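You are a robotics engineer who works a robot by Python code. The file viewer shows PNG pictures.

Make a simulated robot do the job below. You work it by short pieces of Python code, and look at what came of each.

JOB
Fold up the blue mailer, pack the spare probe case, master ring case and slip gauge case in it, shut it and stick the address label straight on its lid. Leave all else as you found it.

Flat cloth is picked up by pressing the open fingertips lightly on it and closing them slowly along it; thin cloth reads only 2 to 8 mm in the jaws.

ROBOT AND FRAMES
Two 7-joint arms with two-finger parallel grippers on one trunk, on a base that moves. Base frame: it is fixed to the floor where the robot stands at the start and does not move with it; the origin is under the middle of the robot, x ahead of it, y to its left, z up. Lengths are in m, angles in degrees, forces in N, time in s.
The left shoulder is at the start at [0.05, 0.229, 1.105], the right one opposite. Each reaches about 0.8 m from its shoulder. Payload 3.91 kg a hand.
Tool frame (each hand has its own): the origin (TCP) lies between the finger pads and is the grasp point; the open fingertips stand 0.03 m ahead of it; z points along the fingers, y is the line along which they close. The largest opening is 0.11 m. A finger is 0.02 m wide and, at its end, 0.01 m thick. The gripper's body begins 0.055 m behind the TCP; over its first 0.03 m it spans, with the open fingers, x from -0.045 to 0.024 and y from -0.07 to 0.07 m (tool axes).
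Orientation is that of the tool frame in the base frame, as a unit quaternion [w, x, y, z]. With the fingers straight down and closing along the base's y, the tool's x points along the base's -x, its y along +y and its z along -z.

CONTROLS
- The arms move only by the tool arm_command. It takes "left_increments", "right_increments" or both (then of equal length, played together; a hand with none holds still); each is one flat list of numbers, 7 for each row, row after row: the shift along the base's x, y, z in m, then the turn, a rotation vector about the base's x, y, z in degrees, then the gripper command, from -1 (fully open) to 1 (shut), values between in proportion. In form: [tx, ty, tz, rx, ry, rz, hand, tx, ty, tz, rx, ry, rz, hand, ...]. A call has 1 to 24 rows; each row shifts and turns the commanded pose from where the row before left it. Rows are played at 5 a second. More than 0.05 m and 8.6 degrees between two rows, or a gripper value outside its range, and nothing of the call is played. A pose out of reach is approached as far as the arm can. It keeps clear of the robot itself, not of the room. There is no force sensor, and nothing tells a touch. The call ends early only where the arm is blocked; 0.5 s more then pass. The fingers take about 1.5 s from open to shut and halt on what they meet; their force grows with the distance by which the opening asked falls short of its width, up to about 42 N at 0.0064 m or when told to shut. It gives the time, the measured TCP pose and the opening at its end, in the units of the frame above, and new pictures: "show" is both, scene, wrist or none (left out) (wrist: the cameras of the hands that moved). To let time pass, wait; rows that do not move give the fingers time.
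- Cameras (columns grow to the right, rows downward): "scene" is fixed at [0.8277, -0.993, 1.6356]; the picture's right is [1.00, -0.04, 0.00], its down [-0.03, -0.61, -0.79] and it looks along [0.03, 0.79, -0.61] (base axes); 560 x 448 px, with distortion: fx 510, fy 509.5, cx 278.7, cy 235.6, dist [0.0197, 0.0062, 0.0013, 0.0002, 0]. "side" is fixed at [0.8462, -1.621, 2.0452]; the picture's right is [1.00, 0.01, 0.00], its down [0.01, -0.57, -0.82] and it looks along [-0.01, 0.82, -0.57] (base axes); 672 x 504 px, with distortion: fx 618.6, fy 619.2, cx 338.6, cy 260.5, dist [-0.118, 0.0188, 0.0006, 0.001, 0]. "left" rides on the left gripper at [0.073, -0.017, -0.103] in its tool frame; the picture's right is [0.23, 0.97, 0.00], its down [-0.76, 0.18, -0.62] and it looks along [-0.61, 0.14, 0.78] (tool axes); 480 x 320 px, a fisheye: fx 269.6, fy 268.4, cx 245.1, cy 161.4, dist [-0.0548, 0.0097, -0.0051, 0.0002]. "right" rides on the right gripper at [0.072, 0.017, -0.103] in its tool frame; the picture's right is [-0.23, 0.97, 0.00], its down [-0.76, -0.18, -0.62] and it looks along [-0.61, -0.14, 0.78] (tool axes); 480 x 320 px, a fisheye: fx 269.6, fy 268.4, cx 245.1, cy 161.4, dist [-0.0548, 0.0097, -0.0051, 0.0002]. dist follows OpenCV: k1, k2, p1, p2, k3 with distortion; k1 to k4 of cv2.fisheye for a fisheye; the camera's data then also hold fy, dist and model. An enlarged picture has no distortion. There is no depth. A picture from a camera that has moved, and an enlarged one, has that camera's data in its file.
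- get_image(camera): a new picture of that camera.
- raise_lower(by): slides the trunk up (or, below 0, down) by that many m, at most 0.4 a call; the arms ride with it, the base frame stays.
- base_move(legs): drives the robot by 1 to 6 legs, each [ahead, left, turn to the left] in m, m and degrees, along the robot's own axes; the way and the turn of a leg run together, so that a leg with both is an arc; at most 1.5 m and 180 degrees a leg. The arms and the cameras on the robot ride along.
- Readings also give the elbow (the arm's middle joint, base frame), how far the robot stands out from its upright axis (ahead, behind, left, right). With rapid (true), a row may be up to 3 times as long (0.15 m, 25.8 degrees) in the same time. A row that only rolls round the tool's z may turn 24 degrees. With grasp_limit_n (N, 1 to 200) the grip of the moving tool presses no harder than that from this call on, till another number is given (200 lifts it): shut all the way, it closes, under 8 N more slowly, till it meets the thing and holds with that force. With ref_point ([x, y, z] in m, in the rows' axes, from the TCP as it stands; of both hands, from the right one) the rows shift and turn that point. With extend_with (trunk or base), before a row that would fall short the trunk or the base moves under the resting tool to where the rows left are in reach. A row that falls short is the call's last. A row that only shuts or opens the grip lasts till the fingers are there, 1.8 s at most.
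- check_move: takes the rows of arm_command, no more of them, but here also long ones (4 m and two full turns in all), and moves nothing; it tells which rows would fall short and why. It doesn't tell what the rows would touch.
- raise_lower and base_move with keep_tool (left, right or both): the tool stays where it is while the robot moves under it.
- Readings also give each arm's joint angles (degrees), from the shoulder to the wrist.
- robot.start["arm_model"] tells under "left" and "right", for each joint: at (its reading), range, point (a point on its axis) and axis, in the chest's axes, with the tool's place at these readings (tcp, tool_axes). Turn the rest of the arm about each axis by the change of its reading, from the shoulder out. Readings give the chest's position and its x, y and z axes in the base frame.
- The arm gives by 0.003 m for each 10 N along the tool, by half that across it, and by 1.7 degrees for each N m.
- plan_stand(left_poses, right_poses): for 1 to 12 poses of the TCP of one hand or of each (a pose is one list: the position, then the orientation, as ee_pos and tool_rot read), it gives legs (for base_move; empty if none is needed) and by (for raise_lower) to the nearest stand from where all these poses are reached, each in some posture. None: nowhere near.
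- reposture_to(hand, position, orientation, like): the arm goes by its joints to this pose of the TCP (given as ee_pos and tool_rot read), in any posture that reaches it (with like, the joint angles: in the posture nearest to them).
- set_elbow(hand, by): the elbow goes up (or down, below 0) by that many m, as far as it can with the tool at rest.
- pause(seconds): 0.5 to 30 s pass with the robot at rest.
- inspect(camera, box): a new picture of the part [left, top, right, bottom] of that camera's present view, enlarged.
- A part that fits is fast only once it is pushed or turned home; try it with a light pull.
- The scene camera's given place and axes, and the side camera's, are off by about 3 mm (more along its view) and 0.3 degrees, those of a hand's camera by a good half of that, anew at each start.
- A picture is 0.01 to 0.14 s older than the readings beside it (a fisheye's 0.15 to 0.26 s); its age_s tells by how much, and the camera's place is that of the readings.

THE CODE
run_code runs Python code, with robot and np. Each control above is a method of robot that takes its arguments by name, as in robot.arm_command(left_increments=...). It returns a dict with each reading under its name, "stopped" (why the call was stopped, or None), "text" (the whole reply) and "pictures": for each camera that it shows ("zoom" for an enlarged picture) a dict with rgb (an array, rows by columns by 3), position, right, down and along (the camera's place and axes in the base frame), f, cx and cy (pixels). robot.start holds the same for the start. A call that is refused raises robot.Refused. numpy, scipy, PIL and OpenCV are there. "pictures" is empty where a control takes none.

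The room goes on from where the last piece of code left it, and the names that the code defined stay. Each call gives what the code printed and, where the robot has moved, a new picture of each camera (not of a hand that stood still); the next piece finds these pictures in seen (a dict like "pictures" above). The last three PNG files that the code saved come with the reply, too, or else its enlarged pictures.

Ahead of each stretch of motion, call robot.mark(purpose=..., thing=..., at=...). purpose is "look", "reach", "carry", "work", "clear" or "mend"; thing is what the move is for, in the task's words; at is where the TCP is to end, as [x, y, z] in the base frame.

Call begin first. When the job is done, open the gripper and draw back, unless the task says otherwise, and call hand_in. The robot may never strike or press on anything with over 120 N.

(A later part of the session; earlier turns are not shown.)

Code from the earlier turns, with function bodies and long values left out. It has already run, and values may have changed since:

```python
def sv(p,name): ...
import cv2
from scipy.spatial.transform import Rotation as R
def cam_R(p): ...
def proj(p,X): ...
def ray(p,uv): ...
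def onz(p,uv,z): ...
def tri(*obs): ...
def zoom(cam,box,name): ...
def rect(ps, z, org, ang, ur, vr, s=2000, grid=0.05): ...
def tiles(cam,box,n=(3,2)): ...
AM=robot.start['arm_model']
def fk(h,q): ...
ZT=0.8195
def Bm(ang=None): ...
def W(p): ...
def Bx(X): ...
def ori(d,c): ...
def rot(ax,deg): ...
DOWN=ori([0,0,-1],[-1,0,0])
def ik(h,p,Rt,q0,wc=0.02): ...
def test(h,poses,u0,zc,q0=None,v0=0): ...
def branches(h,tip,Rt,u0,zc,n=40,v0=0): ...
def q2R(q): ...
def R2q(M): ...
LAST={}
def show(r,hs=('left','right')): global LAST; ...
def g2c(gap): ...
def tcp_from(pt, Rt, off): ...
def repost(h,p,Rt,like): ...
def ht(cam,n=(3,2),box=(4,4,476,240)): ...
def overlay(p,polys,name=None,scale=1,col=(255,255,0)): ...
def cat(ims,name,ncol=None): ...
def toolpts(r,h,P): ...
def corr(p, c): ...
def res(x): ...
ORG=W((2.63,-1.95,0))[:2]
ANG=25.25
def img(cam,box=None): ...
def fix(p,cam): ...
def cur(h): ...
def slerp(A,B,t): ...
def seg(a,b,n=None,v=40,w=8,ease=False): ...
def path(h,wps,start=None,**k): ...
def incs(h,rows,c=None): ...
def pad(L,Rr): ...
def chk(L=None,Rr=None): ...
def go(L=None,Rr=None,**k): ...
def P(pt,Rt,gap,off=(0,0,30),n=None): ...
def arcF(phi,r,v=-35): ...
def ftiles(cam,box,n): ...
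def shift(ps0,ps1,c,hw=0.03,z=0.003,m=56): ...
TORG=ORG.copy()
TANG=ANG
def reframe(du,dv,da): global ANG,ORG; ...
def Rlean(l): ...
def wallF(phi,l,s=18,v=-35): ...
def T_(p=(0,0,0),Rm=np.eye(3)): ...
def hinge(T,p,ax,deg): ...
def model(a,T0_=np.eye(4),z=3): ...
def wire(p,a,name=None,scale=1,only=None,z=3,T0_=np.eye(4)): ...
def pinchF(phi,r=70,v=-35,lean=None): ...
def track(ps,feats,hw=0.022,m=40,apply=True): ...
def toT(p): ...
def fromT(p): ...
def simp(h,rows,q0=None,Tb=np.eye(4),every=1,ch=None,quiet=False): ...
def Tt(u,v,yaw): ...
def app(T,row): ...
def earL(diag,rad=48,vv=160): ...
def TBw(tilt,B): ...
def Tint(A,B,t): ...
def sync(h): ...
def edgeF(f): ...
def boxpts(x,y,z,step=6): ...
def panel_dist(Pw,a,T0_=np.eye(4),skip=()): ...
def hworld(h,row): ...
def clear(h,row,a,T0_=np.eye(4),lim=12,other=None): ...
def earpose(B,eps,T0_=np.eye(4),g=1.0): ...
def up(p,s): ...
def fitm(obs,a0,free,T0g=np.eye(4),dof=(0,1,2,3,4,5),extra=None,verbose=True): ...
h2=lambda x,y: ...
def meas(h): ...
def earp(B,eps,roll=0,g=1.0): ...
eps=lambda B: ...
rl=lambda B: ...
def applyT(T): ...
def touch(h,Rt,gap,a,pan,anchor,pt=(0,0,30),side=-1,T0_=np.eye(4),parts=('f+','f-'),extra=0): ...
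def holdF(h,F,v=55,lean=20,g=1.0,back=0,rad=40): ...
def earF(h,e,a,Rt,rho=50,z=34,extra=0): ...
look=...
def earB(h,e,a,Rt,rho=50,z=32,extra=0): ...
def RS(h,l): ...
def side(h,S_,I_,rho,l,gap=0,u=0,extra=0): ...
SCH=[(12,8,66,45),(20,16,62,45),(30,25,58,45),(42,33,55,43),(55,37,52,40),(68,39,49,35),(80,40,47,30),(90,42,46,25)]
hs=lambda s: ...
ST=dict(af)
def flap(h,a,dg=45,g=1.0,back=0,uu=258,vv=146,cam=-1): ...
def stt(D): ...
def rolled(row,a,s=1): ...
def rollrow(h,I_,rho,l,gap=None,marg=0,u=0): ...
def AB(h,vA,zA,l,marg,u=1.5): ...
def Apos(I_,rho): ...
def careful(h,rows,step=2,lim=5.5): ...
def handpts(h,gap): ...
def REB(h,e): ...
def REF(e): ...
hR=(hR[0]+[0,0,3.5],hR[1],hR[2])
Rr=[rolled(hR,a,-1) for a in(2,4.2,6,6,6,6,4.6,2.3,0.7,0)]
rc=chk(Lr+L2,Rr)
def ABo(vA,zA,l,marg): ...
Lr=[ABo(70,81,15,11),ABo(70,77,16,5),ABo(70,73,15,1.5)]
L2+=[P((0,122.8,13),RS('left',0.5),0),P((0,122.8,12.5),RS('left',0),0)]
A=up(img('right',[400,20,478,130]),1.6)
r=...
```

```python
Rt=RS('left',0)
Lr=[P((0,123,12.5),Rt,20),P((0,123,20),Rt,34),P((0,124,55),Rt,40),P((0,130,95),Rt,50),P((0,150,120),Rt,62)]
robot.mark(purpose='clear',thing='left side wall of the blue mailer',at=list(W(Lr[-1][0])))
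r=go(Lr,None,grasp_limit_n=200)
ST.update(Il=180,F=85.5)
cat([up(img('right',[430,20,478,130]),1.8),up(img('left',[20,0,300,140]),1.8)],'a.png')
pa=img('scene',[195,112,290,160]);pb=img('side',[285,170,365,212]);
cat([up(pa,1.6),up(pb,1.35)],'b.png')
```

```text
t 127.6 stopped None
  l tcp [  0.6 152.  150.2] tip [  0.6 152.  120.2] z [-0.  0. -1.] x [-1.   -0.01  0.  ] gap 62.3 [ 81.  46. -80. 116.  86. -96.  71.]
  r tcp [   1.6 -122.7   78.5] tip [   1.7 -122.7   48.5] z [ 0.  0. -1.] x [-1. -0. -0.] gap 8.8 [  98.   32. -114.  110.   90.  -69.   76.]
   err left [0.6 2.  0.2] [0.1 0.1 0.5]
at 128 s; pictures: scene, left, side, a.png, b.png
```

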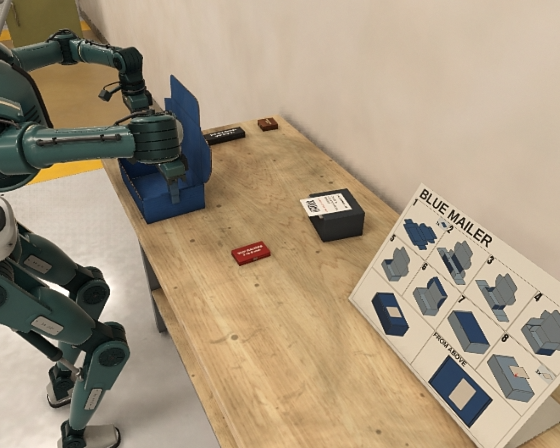

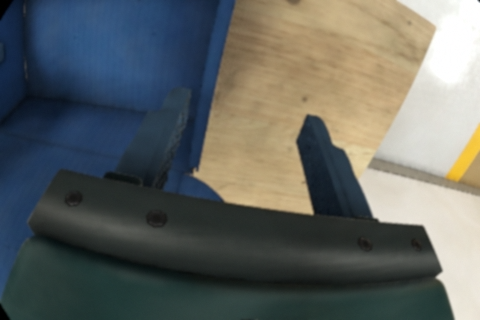

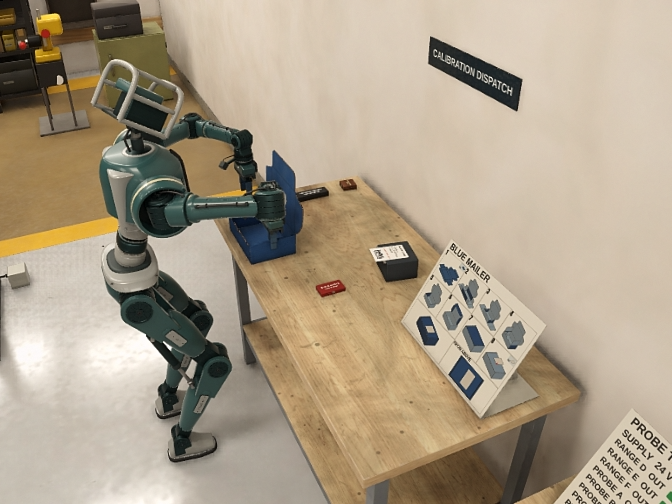

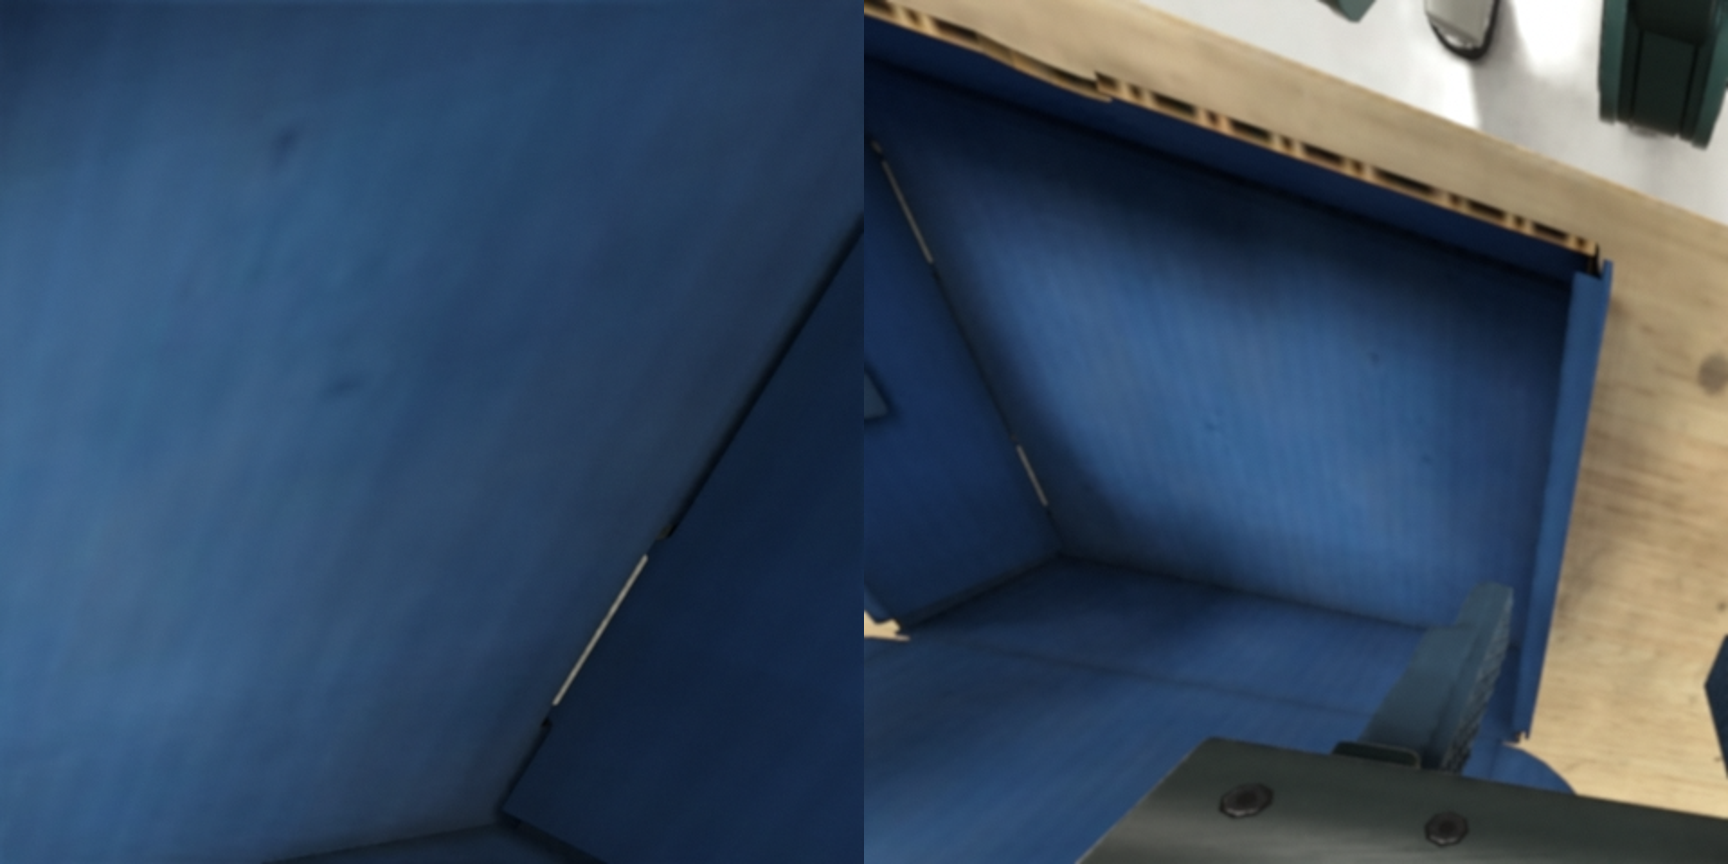

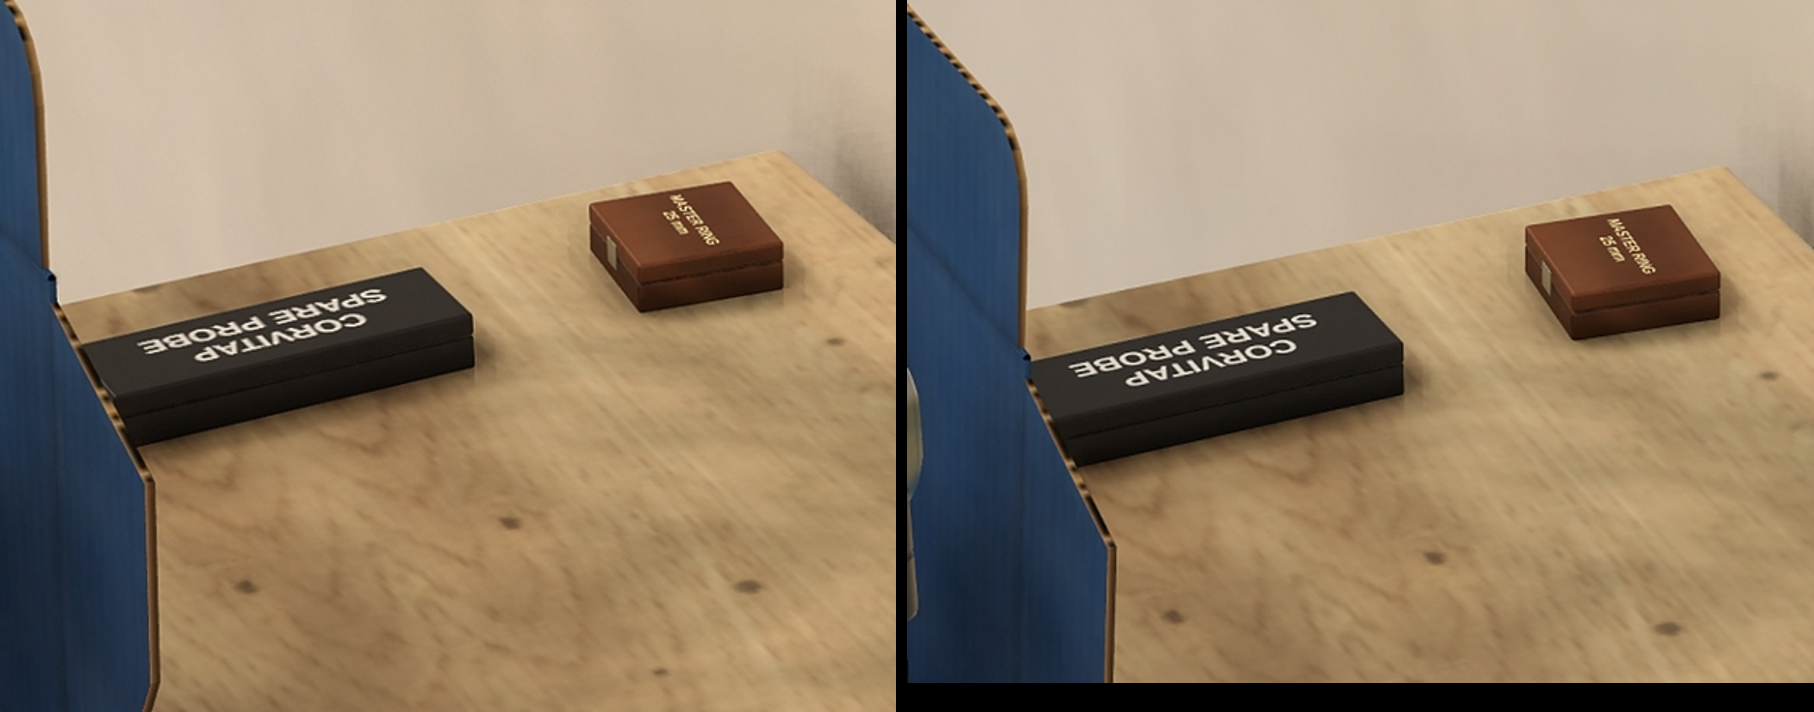

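```python
s1=img('scene');s2=img('side')
cat([up(s1,1.6),up(s2,1.4)],'a.png',2)
print(LAST.keys())
```

```text
dict_keys(['stopped', 'text', 't', 'left_ee_pos', 'left_tool_rot', 'left_finger_gap', 'left_joint angles', 'left_elbow', 'right_ee_pos', 'right_tool_rot', 'right_finger_gap', 'right_joint angles', 'right_elbow', "left joints allow a turn about the tool's z of", 'trunk travel left (down, up)', 'robot x, y, heading', 'stands out', 'chest position', 'chest axes', 'pictures'])
at 128 s; pictures: a.png
```

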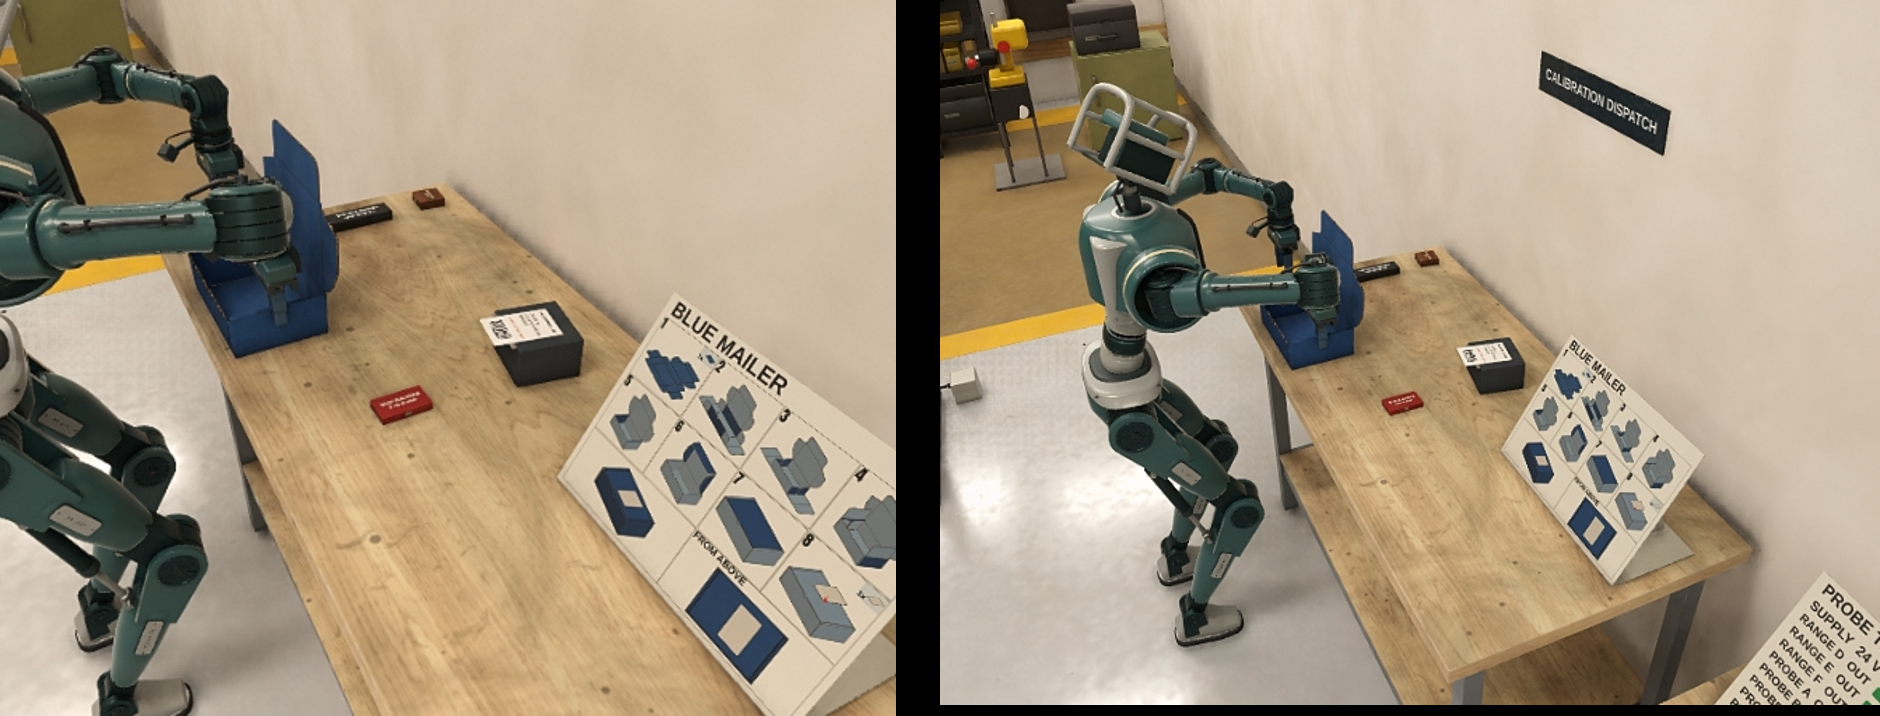

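```python
b1=img('scene',[340,180,560,448])
b2=img('scene',[290,180,375,248])
b3=img('scene',[215,228,285,280])
print(b1['rgb'].shape,b2['rgb'].shape)
up(b1,2).save('a.png')
cat([up(b2,1.5),up(b3,1.5)],'b.png',2)
print(LAST['robot x, y, heading'],LAST['stands out'],LAST['chest position'])
```

```text
(445, 560, 3) (445, 560, 3)
[0.1847, 0.0851, 25.2] [0.449, 0.295, 0.499, 0.446] [0.1871, 0.0847, 1.1643]
at 128 s; pictures: a.png, b.png
```

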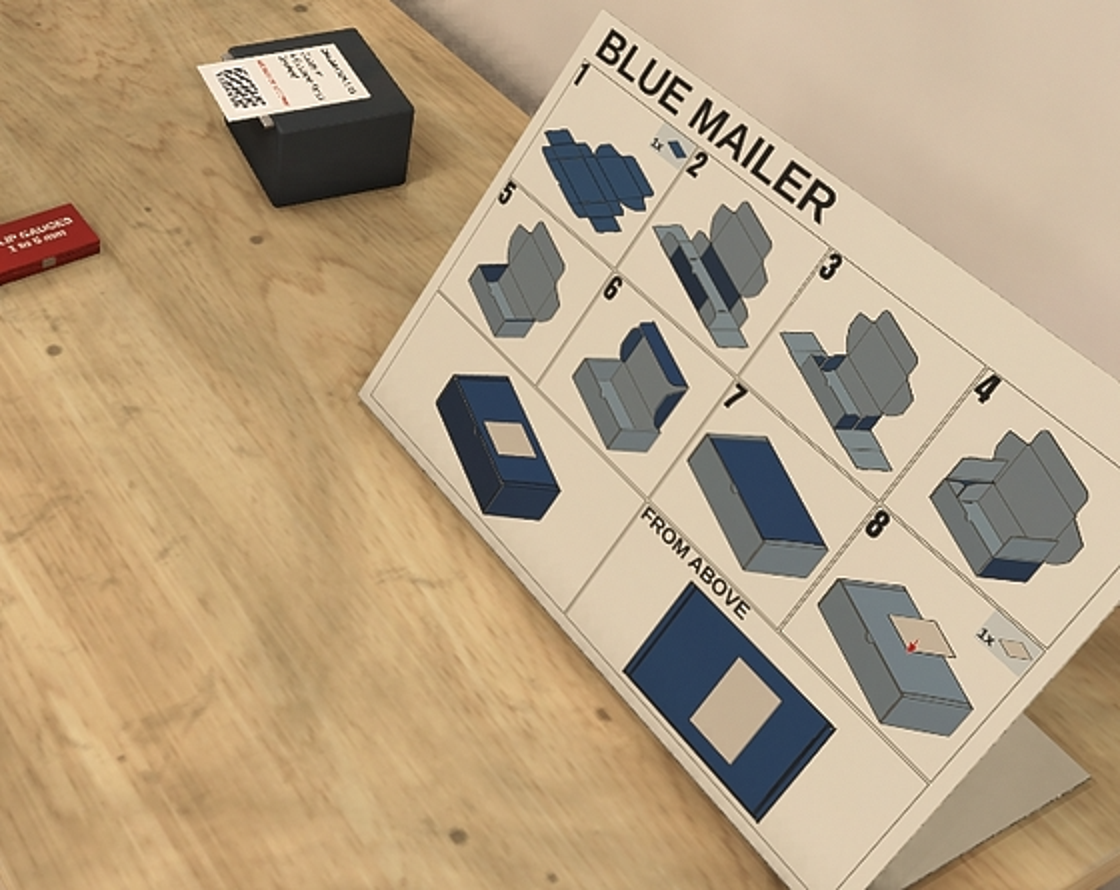

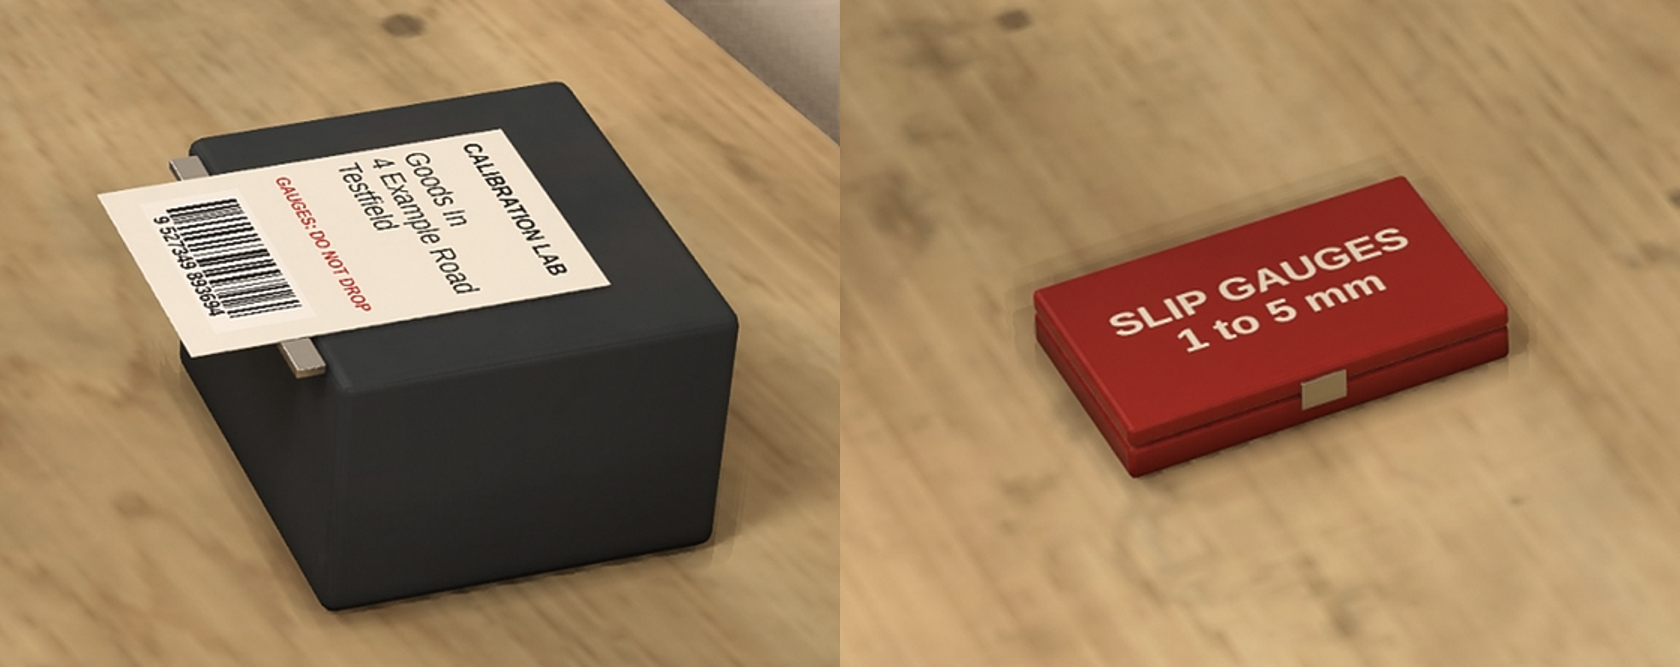

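```python
def TT(X): return Bm(TANG).T@(np.array(X)-np.r_[TORG,ZT])*1000
def TW(p): return np.r_[TORG,ZT]+Bm(TANG)@np.array(p,float)/1000
def vert(p,bot,top):
    B=onz(p,bot,ZT);o,v=ray(p,top);t=((B-o)[:2]@v[:2])/(v[:2]@v[:2]);return TT(B),TT(o+t*v)
k=1.5
for b,t in [((330,610),(343,392)),((712,544),(739,321))]:
    print(np.round(vert(b2,np.array(b)/k,np.array(t)/k),1))
for z in (80,85,90):
    C=np.array([TT(onz(b2,np.array(q)/k,ZT+z/1000)) for q in [(98,194),(501,129),(611,285),(190,357)]]);print(z,np.round(C,1).tolist(),np.round(np.linalg.norm(C-np.roll(C,1,0),axis=1),1))
print('slip')
o=np.array([840,0])
for b,t in [((1136,478),(1133,433)),((1508,355),(1508,310))]:
    print(np.round(vert(b3,(np.array(b)-o)/k,(np.array(t)-o)/k),1))
C=np.array([TT(onz(b3,(np.array(q)-o)/k,ZT+.018)) for q in [(1033,293),(1405,175),(1509,309),(1133,434)]]);print(np.round(C,1).tolist(),np.round(np.linalg.norm(C-np.roll(C,1,0),axis=1),1))
print('probe/ring')
k=1.6
for b,t in [((474,367),(473,316)),((640,312),(638,260)),((783,289),(783,235))]:
    print(np.round(vert(pa,np.array(b)/k,np.array(t)/k),1))
for z in (25,28):
    C=np.array([TT(onz(pa,np.array(q)/k,ZT+z/1000)) for q in [(589,204),(730,182),(783,235),(638,260),(422,268),(473,316)]]);print(z,np.round(C,1).tolist())
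b4=img('scene',[420,345,500,435]);up(b4,2).save('a.png')
```

```text
[[ 243.8 -393.5    0. ]
 [ 243.2 -393.1   70.5]]
[[ 348.7 -416.3    0. ]
 [ 348.3 -416.    72.5]]
80 [[225.2, -298.9, 80.0], [336.5, -321.6, 80.0], [321.5, -396.0, 80.0], [209.5, -373.5, 80.0]] [ 76.2 113.6  75.9 114.2]
85 [[221.4, -305.3, 85.0], [332.0, -327.8, 85.0], [317.1, -401.7, 85.0], [205.9, -379.4, 85.0]] [ 75.7 112.9  75.4 113.4]
90 [[217.6, -311.7, 90.0], [327.4, -334.1, 90.0], [312.6, -407.5, 90.0], [202.2, -385.3, 90.0]] [ 75.1 112.1  74.9 112.7]
slip
[[  15.6 -379.     0. ]
 [  15.5 -379.    12. ]]
[[  99.5 -379.4    0. ]
 [  99.5 -379.4   12.1]]
[[12.7, -336.2, 18.0], [97.2, -336.5, 18.0], [96.7, -385.6, 18.0], [12.8, -385.8, 18.0]] [49.6 84.5 49.1 83.9]
probe/ring
[[310.  228.3   0. ]
 [310.4 228.1  20.5]]
[[383.8 240.3   0. ]
 [383.5 240.4  21.1]]
[[440.3 232.6   0. ]
 [440.2 232.7  22.1]]
25 [[384.6, 284.4, 25.0], [440.7, 277.1, 25.0], [437.4, 227.2, 25.0], [380.0, 233.2, 25.0], [306.3, 263.8, 25.0], [306.7, 219.7, 25.0]]
28 [[381.9, 278.6, 28.0], [437.7, 271.3, 28.0], [434.4, 221.6, 28.0], [377.3, 227.6, 28.0], [303.9, 258.1, 28.0], [304.3, 214.2, 28.0]]
at 128 s; pictures: a.png
```

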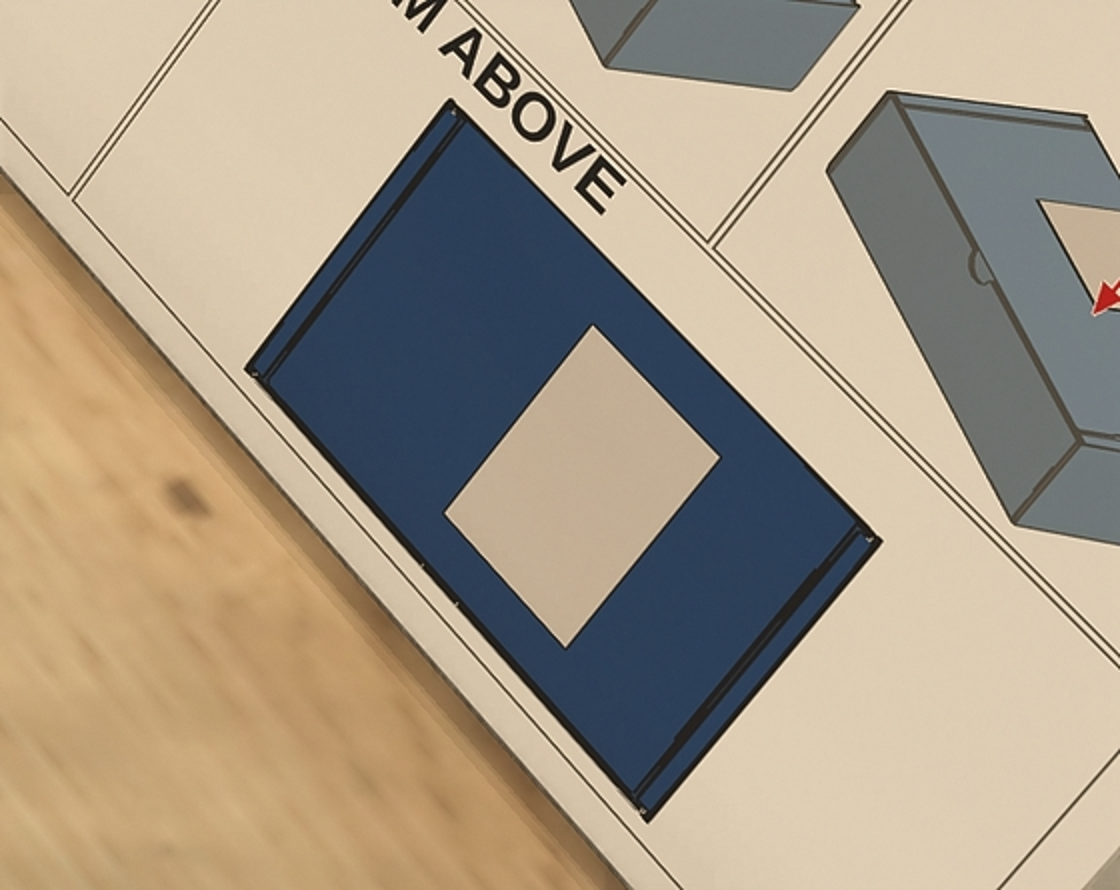

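```python
Hm=cv2.getPerspectiveTransform(np.float32([(451,99),(883,541),(647,823),(246,369)]),np.float32([(83.5,127),(83.5,-127),(-83.5,-127),(-83.5,127)]))
print(cv2.perspectiveTransform(np.float32([[(593,324),(721,457),(566,650),(443,513)]]),Hm))
c2=img('side',[355,225,435,290]);c3=img('side',[305,270,355,305]);c4=img('side',[285,170,365,212])
cat([up(c2,1.3),up(c3,1.3),up(c4,1.3),up(pa,1.5)],'a.png',2)
print(c2['rgb'].shape)
```

```text
[[[ 57.362705  17.482975]
  [ 57.39841  -57.70004 ]
  [-57.540154 -58.338966]
  [-57.585728  17.70224 ]]]
(506, 672, 3)
at 128 s; pictures: a.png
```

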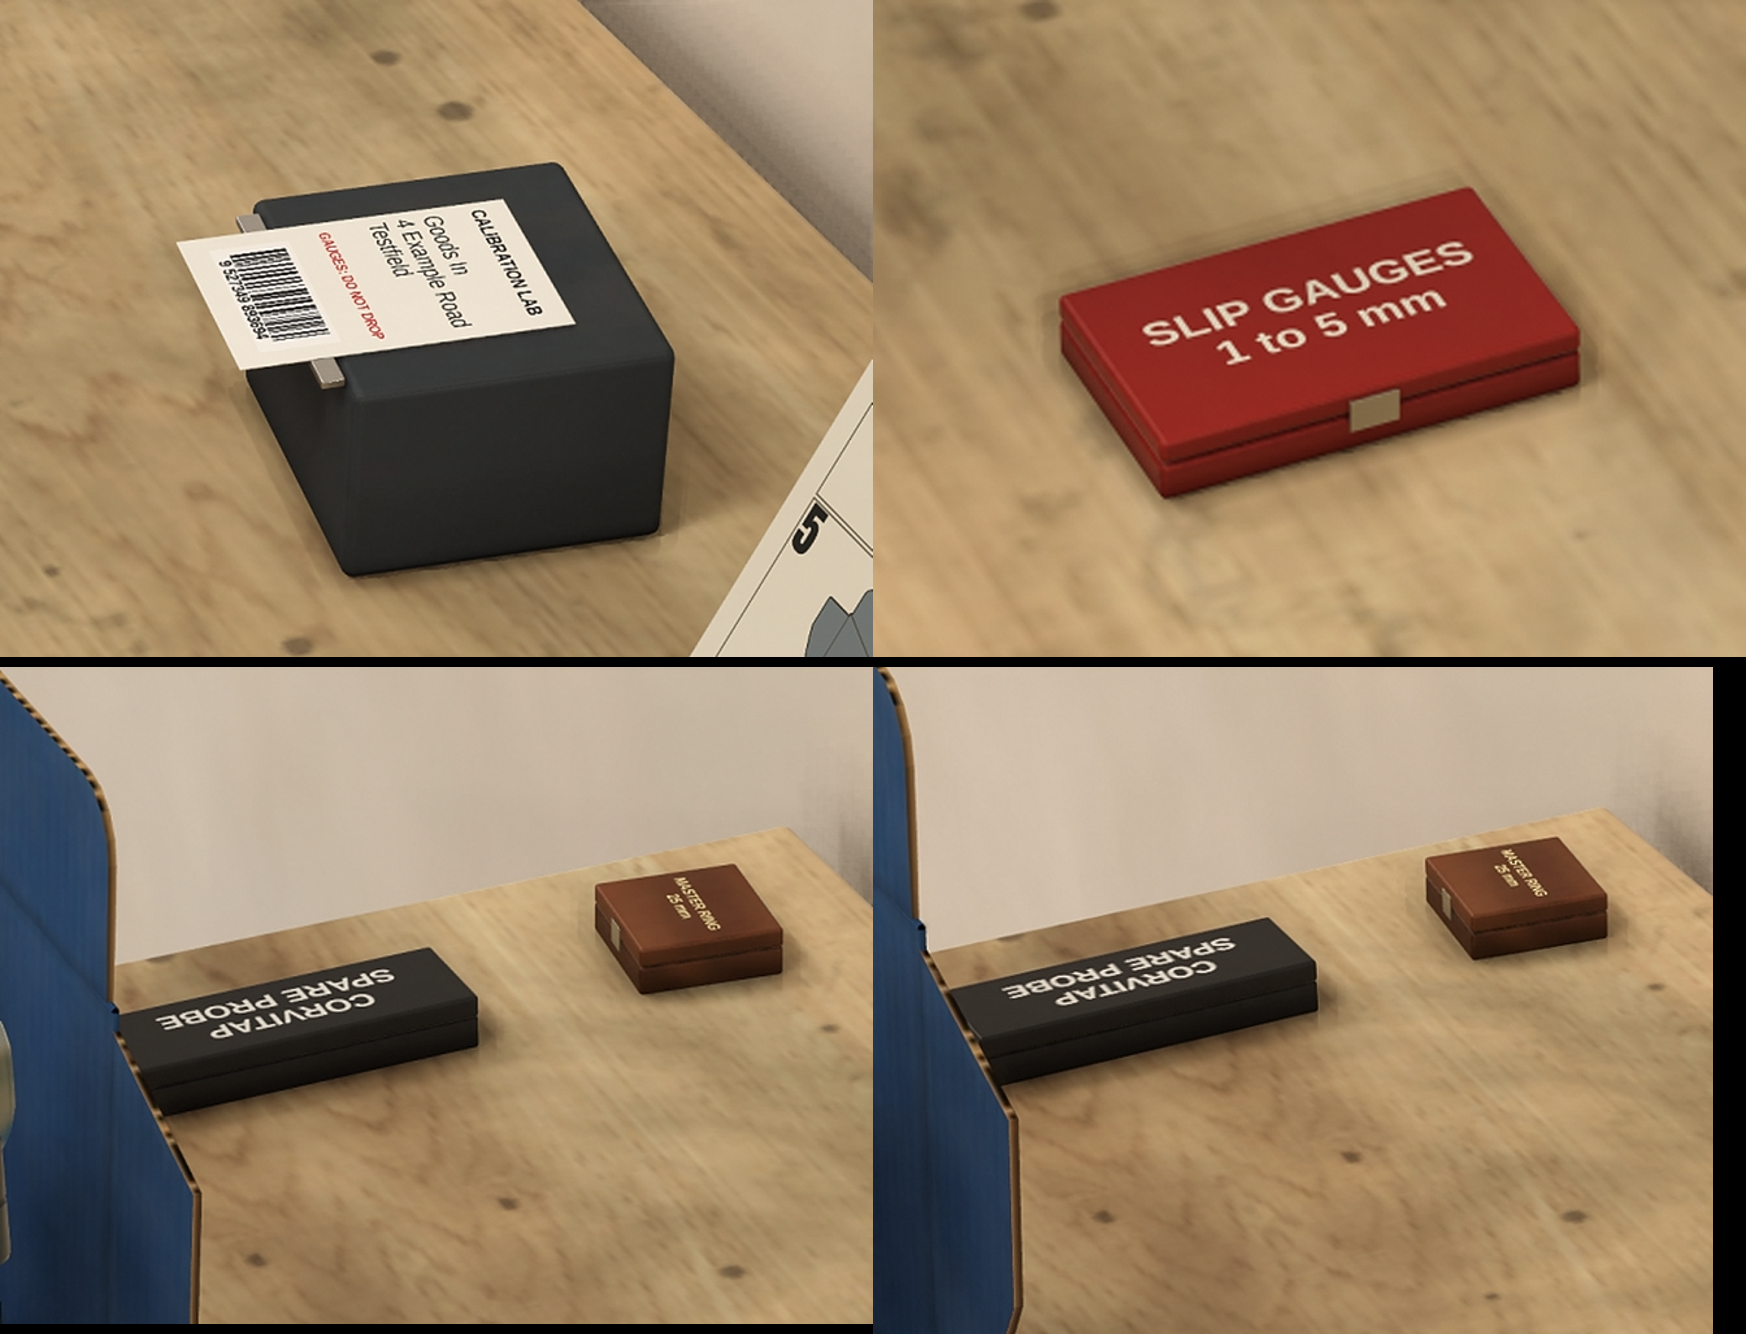

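```python
k=1.3
print('side cam check')
for b,t in [((349,576),(358,403)),((661,533),(675,356))]:
    print(np.round(vert(c2,np.array(b)/k,np.array(t)/k),1).tolist())
C=np.array([TT(onz(c2,np.array(q)/k,ZT+.074)) for q in [(176,242),(503,199),(576,323),(241,370)]]);print(np.round(C,1).tolist(),np.round(np.linalg.norm(C-np.roll(C,1,0),axis=1),1))
C=np.array([TT(onz(b2,np.array(q)/1.5,ZT+.074)) for q in [(98,194),(501,129),(611,285),(190,357)]]);print(np.round(C,1).tolist(),np.round(np.linalg.norm(C-np.roll(C,1,0),axis=1),1))
o=np.array([873,0])
for b,t in [((1165,498),(1164,448)),((1580,383),(1580,330))]:
    print(np.round(vert(c3,(np.array(b)-o)/k,(np.array(t)-o)/k),1).tolist())
o=np.array([0,667])
for b,t in [((478,1046),(478,996)),((642,994),(641,941)),((783,972),(783,918))]:
    print(np.round(vert(c4,(np.array(b)-o)/k,(np.array(t)-o)/k),1).tolist())
# future frame
def fut(p,base=(-385,85),hd=-20):
    b0=TT(np.r_[LAST['robot x, y, heading'][:2],ZT])
    q=rot('z',-hd)@(np.array(p,float)-np.r_[base,0])+b0
    return fromT(q)
for n,p in dict(probe=(239,249,21),ring=(414,262,22),slip=(57.5,-354,12),label=(222,-329,74)).items(): print(n,np.round(fut(p)))
print(np.array(AM['left']['point']),AM['left']['tcp'],AM['left']['range'],AM['right']['range'])
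print(Bx(np.r_[LAST['robot x, y, heading'][:2],ZT]))
```

```text
side cam check
[[242.9, -392.5, 0.0], [242.8, -392.4, 69.4]]
[[348.1, -414.7, 0.0], [347.6, -414.3, 71.2]]
[[228.8, -290.8, 74.0], [340.4, -313.5, 74.0], [325.7, -387.9, 74.0], [214.0, -366.1, 74.0]] [ 76.7 113.9  75.8 113.8]
[[229.7, -291.2, 74.0], [342.0, -314.1, 74.0], [326.8, -389.1, 74.0], [214.0, -366.4, 74.0]] [ 76.8 114.6  76.5 115.1]
[[15.9, -377.7, 0.0], [15.9, -377.7, 11.6]]
[[99.8, -378.2, 0.0], [99.7, -378.1, 12.4]]
[[309.3, 229.0, 0.0], [309.5, 228.9, 21.3]]
[[382.8, 240.3, 0.0], [382.3, 240.5, 22.7]]
[[439.4, 233.8, 0.0], [439.1, 233.9, 23.2]]
probe [129. 359.  21.]
ring [289. 430.  22.]
slip [ 160. -270.   12.]
label [ 307. -191.   74.]
[[0.05   0.1646 0.    ]
 [0.05   0.229  0.    ]
 [0.0759 0.3018 0.0518]
 [0.1549 0.464  0.174 ]
 [0.2431 0.4211 0.1762]
 [0.408  0.3026 0.1575]
 [0.4081 0.3026 0.1025]] [0.4082, 0.3026, -0.0325] [[-66.0, 170.0], [-23.0, 147.0], [-147.0, 147.0], [2.0, 144.0], [-164.0, 164.0], [-115.0, 115.0], [-172.0, 172.0]] [[-66.0, 170.0], [-23.0, 147.0], [-147.0, 147.0], [2.0, 144.0], [-164.0, 164.0], [-115.0, 115.0], [-172.0, 172.0]]
[-403.88285312   -5.0270003     0.        ]
at 128 s; pictures: none, as the robot has not moved
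```

```python
ITEM=dict(probe=TW((238.5,249,21)),ring=TW((413.5,262,22)),slip=TW((57.7,-353.8,12)))
LABC=np.array([TW(p) for p in [(229.3,-291,74),(341.2,-313.8,74),(326.3,-388.5,74),(214,-366.2,74)]])
pre={h:meas(h) for h in('left','right')};pre_xyh=np.array(LAST['robot x, y, heading']);pre_ch=np.array(LAST['chest position']);pre_R=np.array(LAST['right_ee_pos']);pre_Rq=q2R(LAST['right_tool_rot'])
b0=TT(np.r_[pre_xyh[:2],ZT]);tgt=TW(rot('z',-20)@(toT(pre['right'][0])-b0)+np.array([-385,85,0]))
robot.mark(purpose='carry',thing='blue mailer',at=[float(x) for x in tgt])
r=robot.base_move(legs=[[0.0565,0.0906,-20]])
print(r['text']);show(r)
print(TT(np.r_[r['robot x, y, heading'][:2],ZT]),r['robot x, y, heading'][2]-TANG)
```

```text
t: 132.4
left_ee_pos: [0.5742, 0.3909, 0.9689]
left_tool_rot: [-0.003, -0.097, 0.995, 0.002]
left_finger_gap: 0.0623
left_joint angles: [80.9, 45.4, -80.1, 115.9, 85.8, -96.1, 70.9]
left_elbow: [0.4072, 0.6381, 1.1304]
right_ee_pos: [0.6236, 0.122, 0.8985]
right_tool_rot: [0.001, -0.094, 0.996, 0.0]
right_finger_gap: 0.0088
right_joint angles: [98.0, 32.3, -113.8, 110.5, 89.6, -69.4, 76.0]
right_elbow: [0.5888, -0.1583, 1.1923]
trunk travel left (down, up): [-0.384, 0.119]
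robot x, y, heading: [0.2083, 0.1609, 9.9]
stands out: [0.449, 0.295, 0.499, 0.447]
chest position: [0.207, 0.1606, 1.1643]
chest axes: [[0.9846, 0.1748, 0.0], [-0.1748, 0.9846, 0.0], [0.0, 0.0, 1.0]]
stopped in leg 1: the robot was blocked (the scanner: something stands in the base's way); the commanded pose is now the measured one
t 132.4 stopped stopped in leg 1: the robot was blocked (the scanner: something stands in the base's way); the commanded pose is now the measured one
  l tcp [ 79.6 102.1 149.4] tip [ 79.5 102.2 119.4] z [-0.    0.01 -1.  ] x [-0.97  0.25  0.01] gap 62.3 [ 81.  45. -80. 116.  86. -96.  71.]
  r tcp [   7.7 -161.7   79. ] tip [   7.8 -161.7   49. ] z [ 0. -0. -1.] x [-0.97  0.26 -0.  ] gap 8.8 [  98.   32. -114.  110.   90.  -69.   76.]
[-402.58162586   64.21429721    0.        ] -15.35
at 132 s; pictures: scene, right, left, side
```

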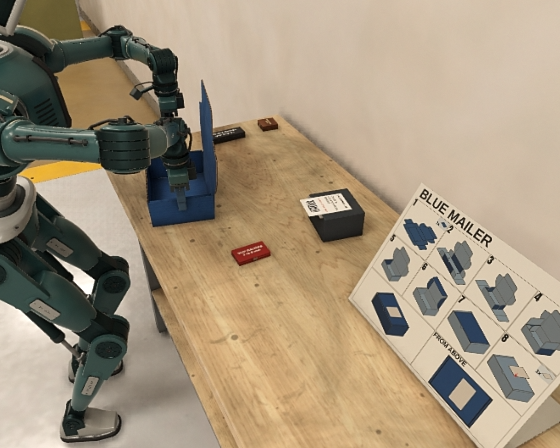

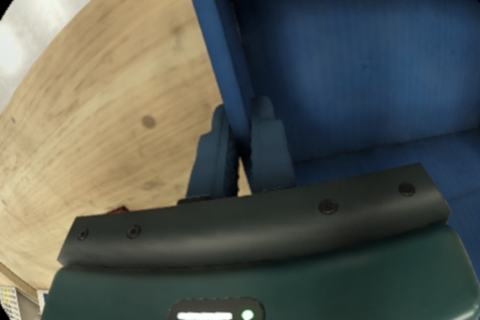

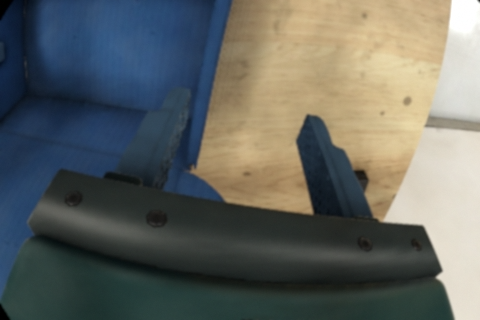

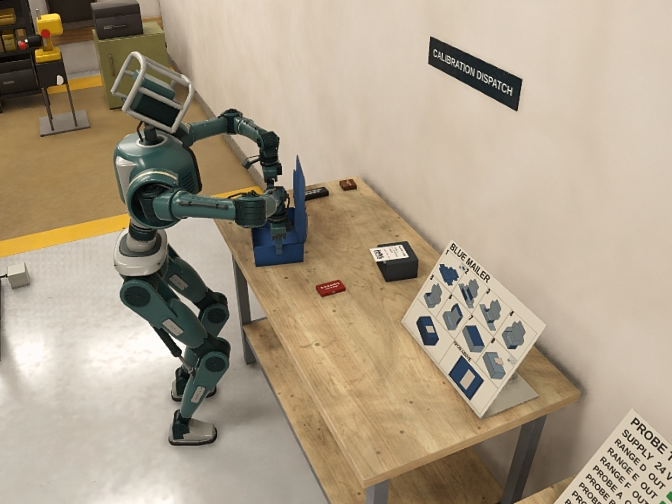

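```python
sync('left');sync('right')
dh=LAST['robot x, y, heading'][2]-pre_xyh[2]
# box follows the right hand
o0=np.r_[ORG,ZT];Rz=R.from_euler('z',dh,degrees=True).as_matrix()
o1=np.array(LAST['right_ee_pos'])+Rz@(o0-pre_R)
ORG=o1[:2].copy();ANG=ANG+dh
print(ORG,ANG,toT((0,0,0)),Bx(np.r_[LAST['robot x, y, heading'][:2],ZT]))
show(LAST)
for n,p in ITEM.items(): print(n,np.round(Bx(p),1))
print(np.round([Bx(p) for p in LABC],1),'table yaw in box',TANG-ANG)
look(ST,sb=(110,60,300,250),db=(220,140,380,290))
```

```text
[0.59996148 0.2424471 ] 10.346698653289506 [-13.55594019 -29.10055376   0.        ] [-399.9388567    -9.87706558    0.        ]
t 132.4 stopped stopped in leg 1: the robot was blocked (the scanner: something stands in the base's way); the commanded pose is now the measured one
  l tcp [  1.3 150.7 149.4] tip [  1.2 150.8 119.4] z [-0.01  0.   -1.  ] x [-1.   -0.01  0.01] gap 62.3 [ 81.  45. -80. 116.  86. -96.  71.]
  r tcp [   1.6 -122.7   79. ] tip [   1.7 -122.7   49. ] z [ 0. -0. -1.] x [-1.   -0.01 -0.  ] gap 8.8 [  98.   32. -114.  110.   90.  -69.   76.]
probe [172.1 333.6  21. ]
ring [337.8 391.1  22. ]
slip [ 152.4 -295.5   12. ]
[[ 302.  -190.6   74. ]
 [ 416.  -183.9   74. ]
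 [ 420.9 -259.9   74. ]
 [ 306.6 -267.2   74. ]] table yaw in box 14.903301346710494
at 132 s; pictures: a.png
```

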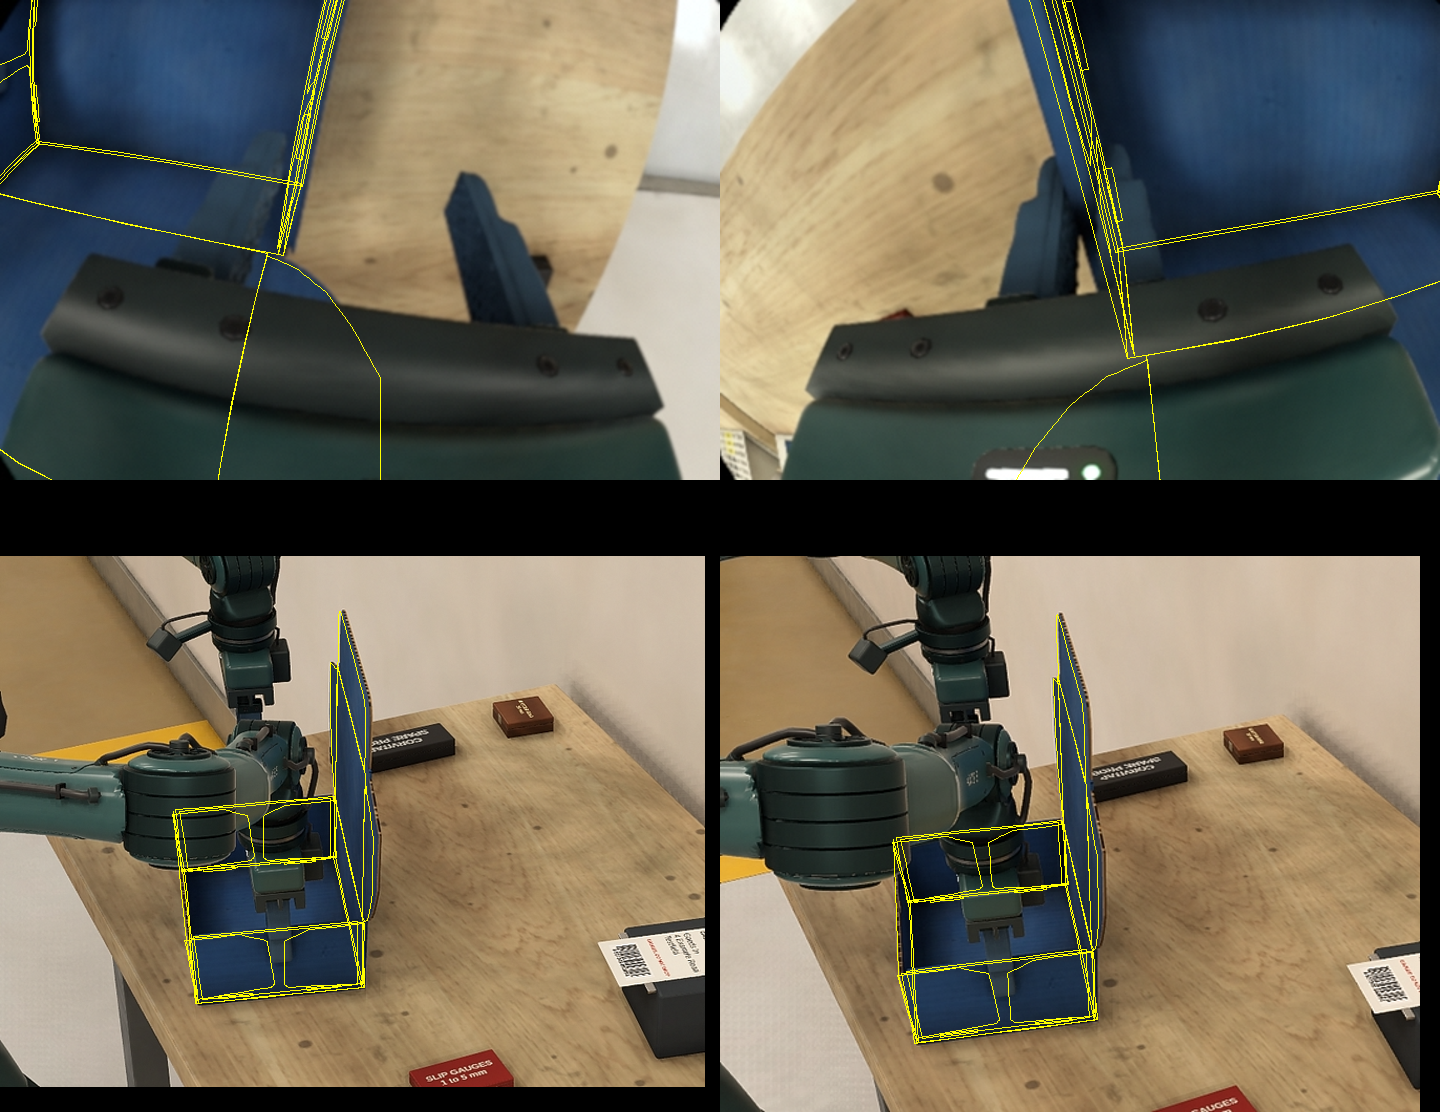

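```python
pr=Bx(ITEM['probe']);rg=Bx(ITEM['ring']);sl=Bx(ITEM['slip']);ty=TANG-ANG
def grip(c,yaw,tilt,gap,zt=6,dz=0,back=0):
    Rt=rot('z',yaw)@rot('v',-tilt)@DOWN
    return P(np.array([c[0],c[1],zt+dz])-back*Rt[:,2],Rt,gap)
ch0=np.array(LAST['chest position'])
for dz in (0,-0.06,-0.1):
  for t in (35,38,41,44,47):
    rows=path('left',[grip(pr,ty+2,0,70,dz=60),grip(rg,ty-7,t,70,zt=9)],v=80,w=20)
    q=simp('left',rows,ch=ch0+[0,0,dz],quiet=True)
    print(dz,t,end=' ');simp('left',rows[-1:],q0=q,ch=ch0+[0,0,dz])
print('probe')
for t in (0,10,15):
    rows=path('left',[grip(pr,ty+2,t,70,dz=60),grip(pr,ty+2,t,70)],v=80,w=20);simp('left',rows,every=10)
print('slip')
for t in (0,10):
    rows=path('right',[grip(sl,ty,t,70,dz=60),grip(sl,ty,t,70,zt=3)],v=80,w=20);simp('right',rows,every=10)
for t in (41,44):
    rc=chk(path('left',[grip(pr,ty+2,0,70,dz=60),grip(rg,ty-7,t,70,zt=9)],v=80,w=20))
```

```text
0 35   0 e 0 0 [ 73.  27. -82.  25.  78. -41.   8.] elbow [-77. 342. 263.]
0 38   0 e 0 0 [ 72.  31. -83.  32.  75. -38.  15.] elbow [-86. 360. 260.]
0 41   0 e 0 0 [ 71.  33. -84.  37.  70. -35.  21.] elbow [-94. 372. 258.]
0 44   0 e 0 0 [ 70.  35. -85.  41.  66. -31.  27.] elbow [-101.  381.  256.]
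0 47   0 e 0 0 [ 69.  37. -86.  44.  60. -28.  33.] elbow [-106.  388.  253.]
-0.06 35   0 e 0 0 [ 79.  33. -86.  37.  77. -47.  15.] elbow [-84. 372. 235.]
-0.06 38   0 e 0 0 [ 78.  36. -87.  42.  74. -44.  20.] elbow [-92. 384. 233.]
-0.06 41   0 e 0 0 [ 78.  38. -88.  46.  70. -41.  25.] elbow [-100.  394.  231.]
-0.06 44   0 e 0 0 [ 77.  40. -88.  50.  66. -38.  30.] elbow [-106.  403.  228.]
-0.06 47   0 e 0 0 [ 76.  42. -88.  53.  61. -35.  35.] elbow [-112.  409.  225.]
-0.1 35   0 e 0 0 [ 84.  35. -89.  40.  79. -51.  17.] elbow [-86. 381. 217.]
-0.1 38   0 e 0 0 [ 83.  38. -89.  45.  76. -48.  21.] elbow [-95. 393. 215.]
-0.1 41   0 e 0 0 [ 83.  40. -90.  50.  72. -44.  26.] elbow [-102.  403.  213.]
-0.1 44   0 e 0 0 [ 82.  42. -90.  53.  68. -41.  30.] elbow [-108.  411.  210.]
-0.1 47   0 e 0 0 [ 81.  44. -90.  57.  63. -39.  35.] elbow [-114.  418.  207.]
probe
  0 e 0 0 [ 82.  49. -83. 107.  85. -92.  63.] elbow [-132.  439.  316.]
  4 e 0 0 [ 76.  42. -88.  60.  85. -78.  36.] elbow [-112.  410.  288.]
  0 e 0 0 [ 82.  50. -83. 109.  83. -92.  64.] elbow [-135.  441.  316.]
  4 e 0 0 [ 75.  48. -88.  74.  75. -71.  45.] elbow [-136.  436.  287.]
  0 e 0 0 [ 82.  50. -83. 110.  82. -91.  65.] elbow [-137.  443.  316.]
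  4 e 0 0 [ 73.  51. -88.  80.  70. -68.  50.] elbow [-146.  445.  285.]
slip
  0 e 0 0 [  97.   39. -112.  102.   91.  -72.   56.] elbow [-102. -422.  367.]
  3 e 0 0 [  85.   39. -105.   70.   93.  -71.   16.] elbow [-103. -423.  318.]
  0 e 0 0 [  97.   41. -112.  105.   88.  -70.   59.] elbow [-107. -428.  368.]
  3 e 0 0 [  85.   46. -106.   81.   85.  -61.   22.] elbow [-127. -452.  320.]
check 7 rows: every row is in reach
check 7 rows: every row is in reach
at 132 s; pictures: scene, side
```

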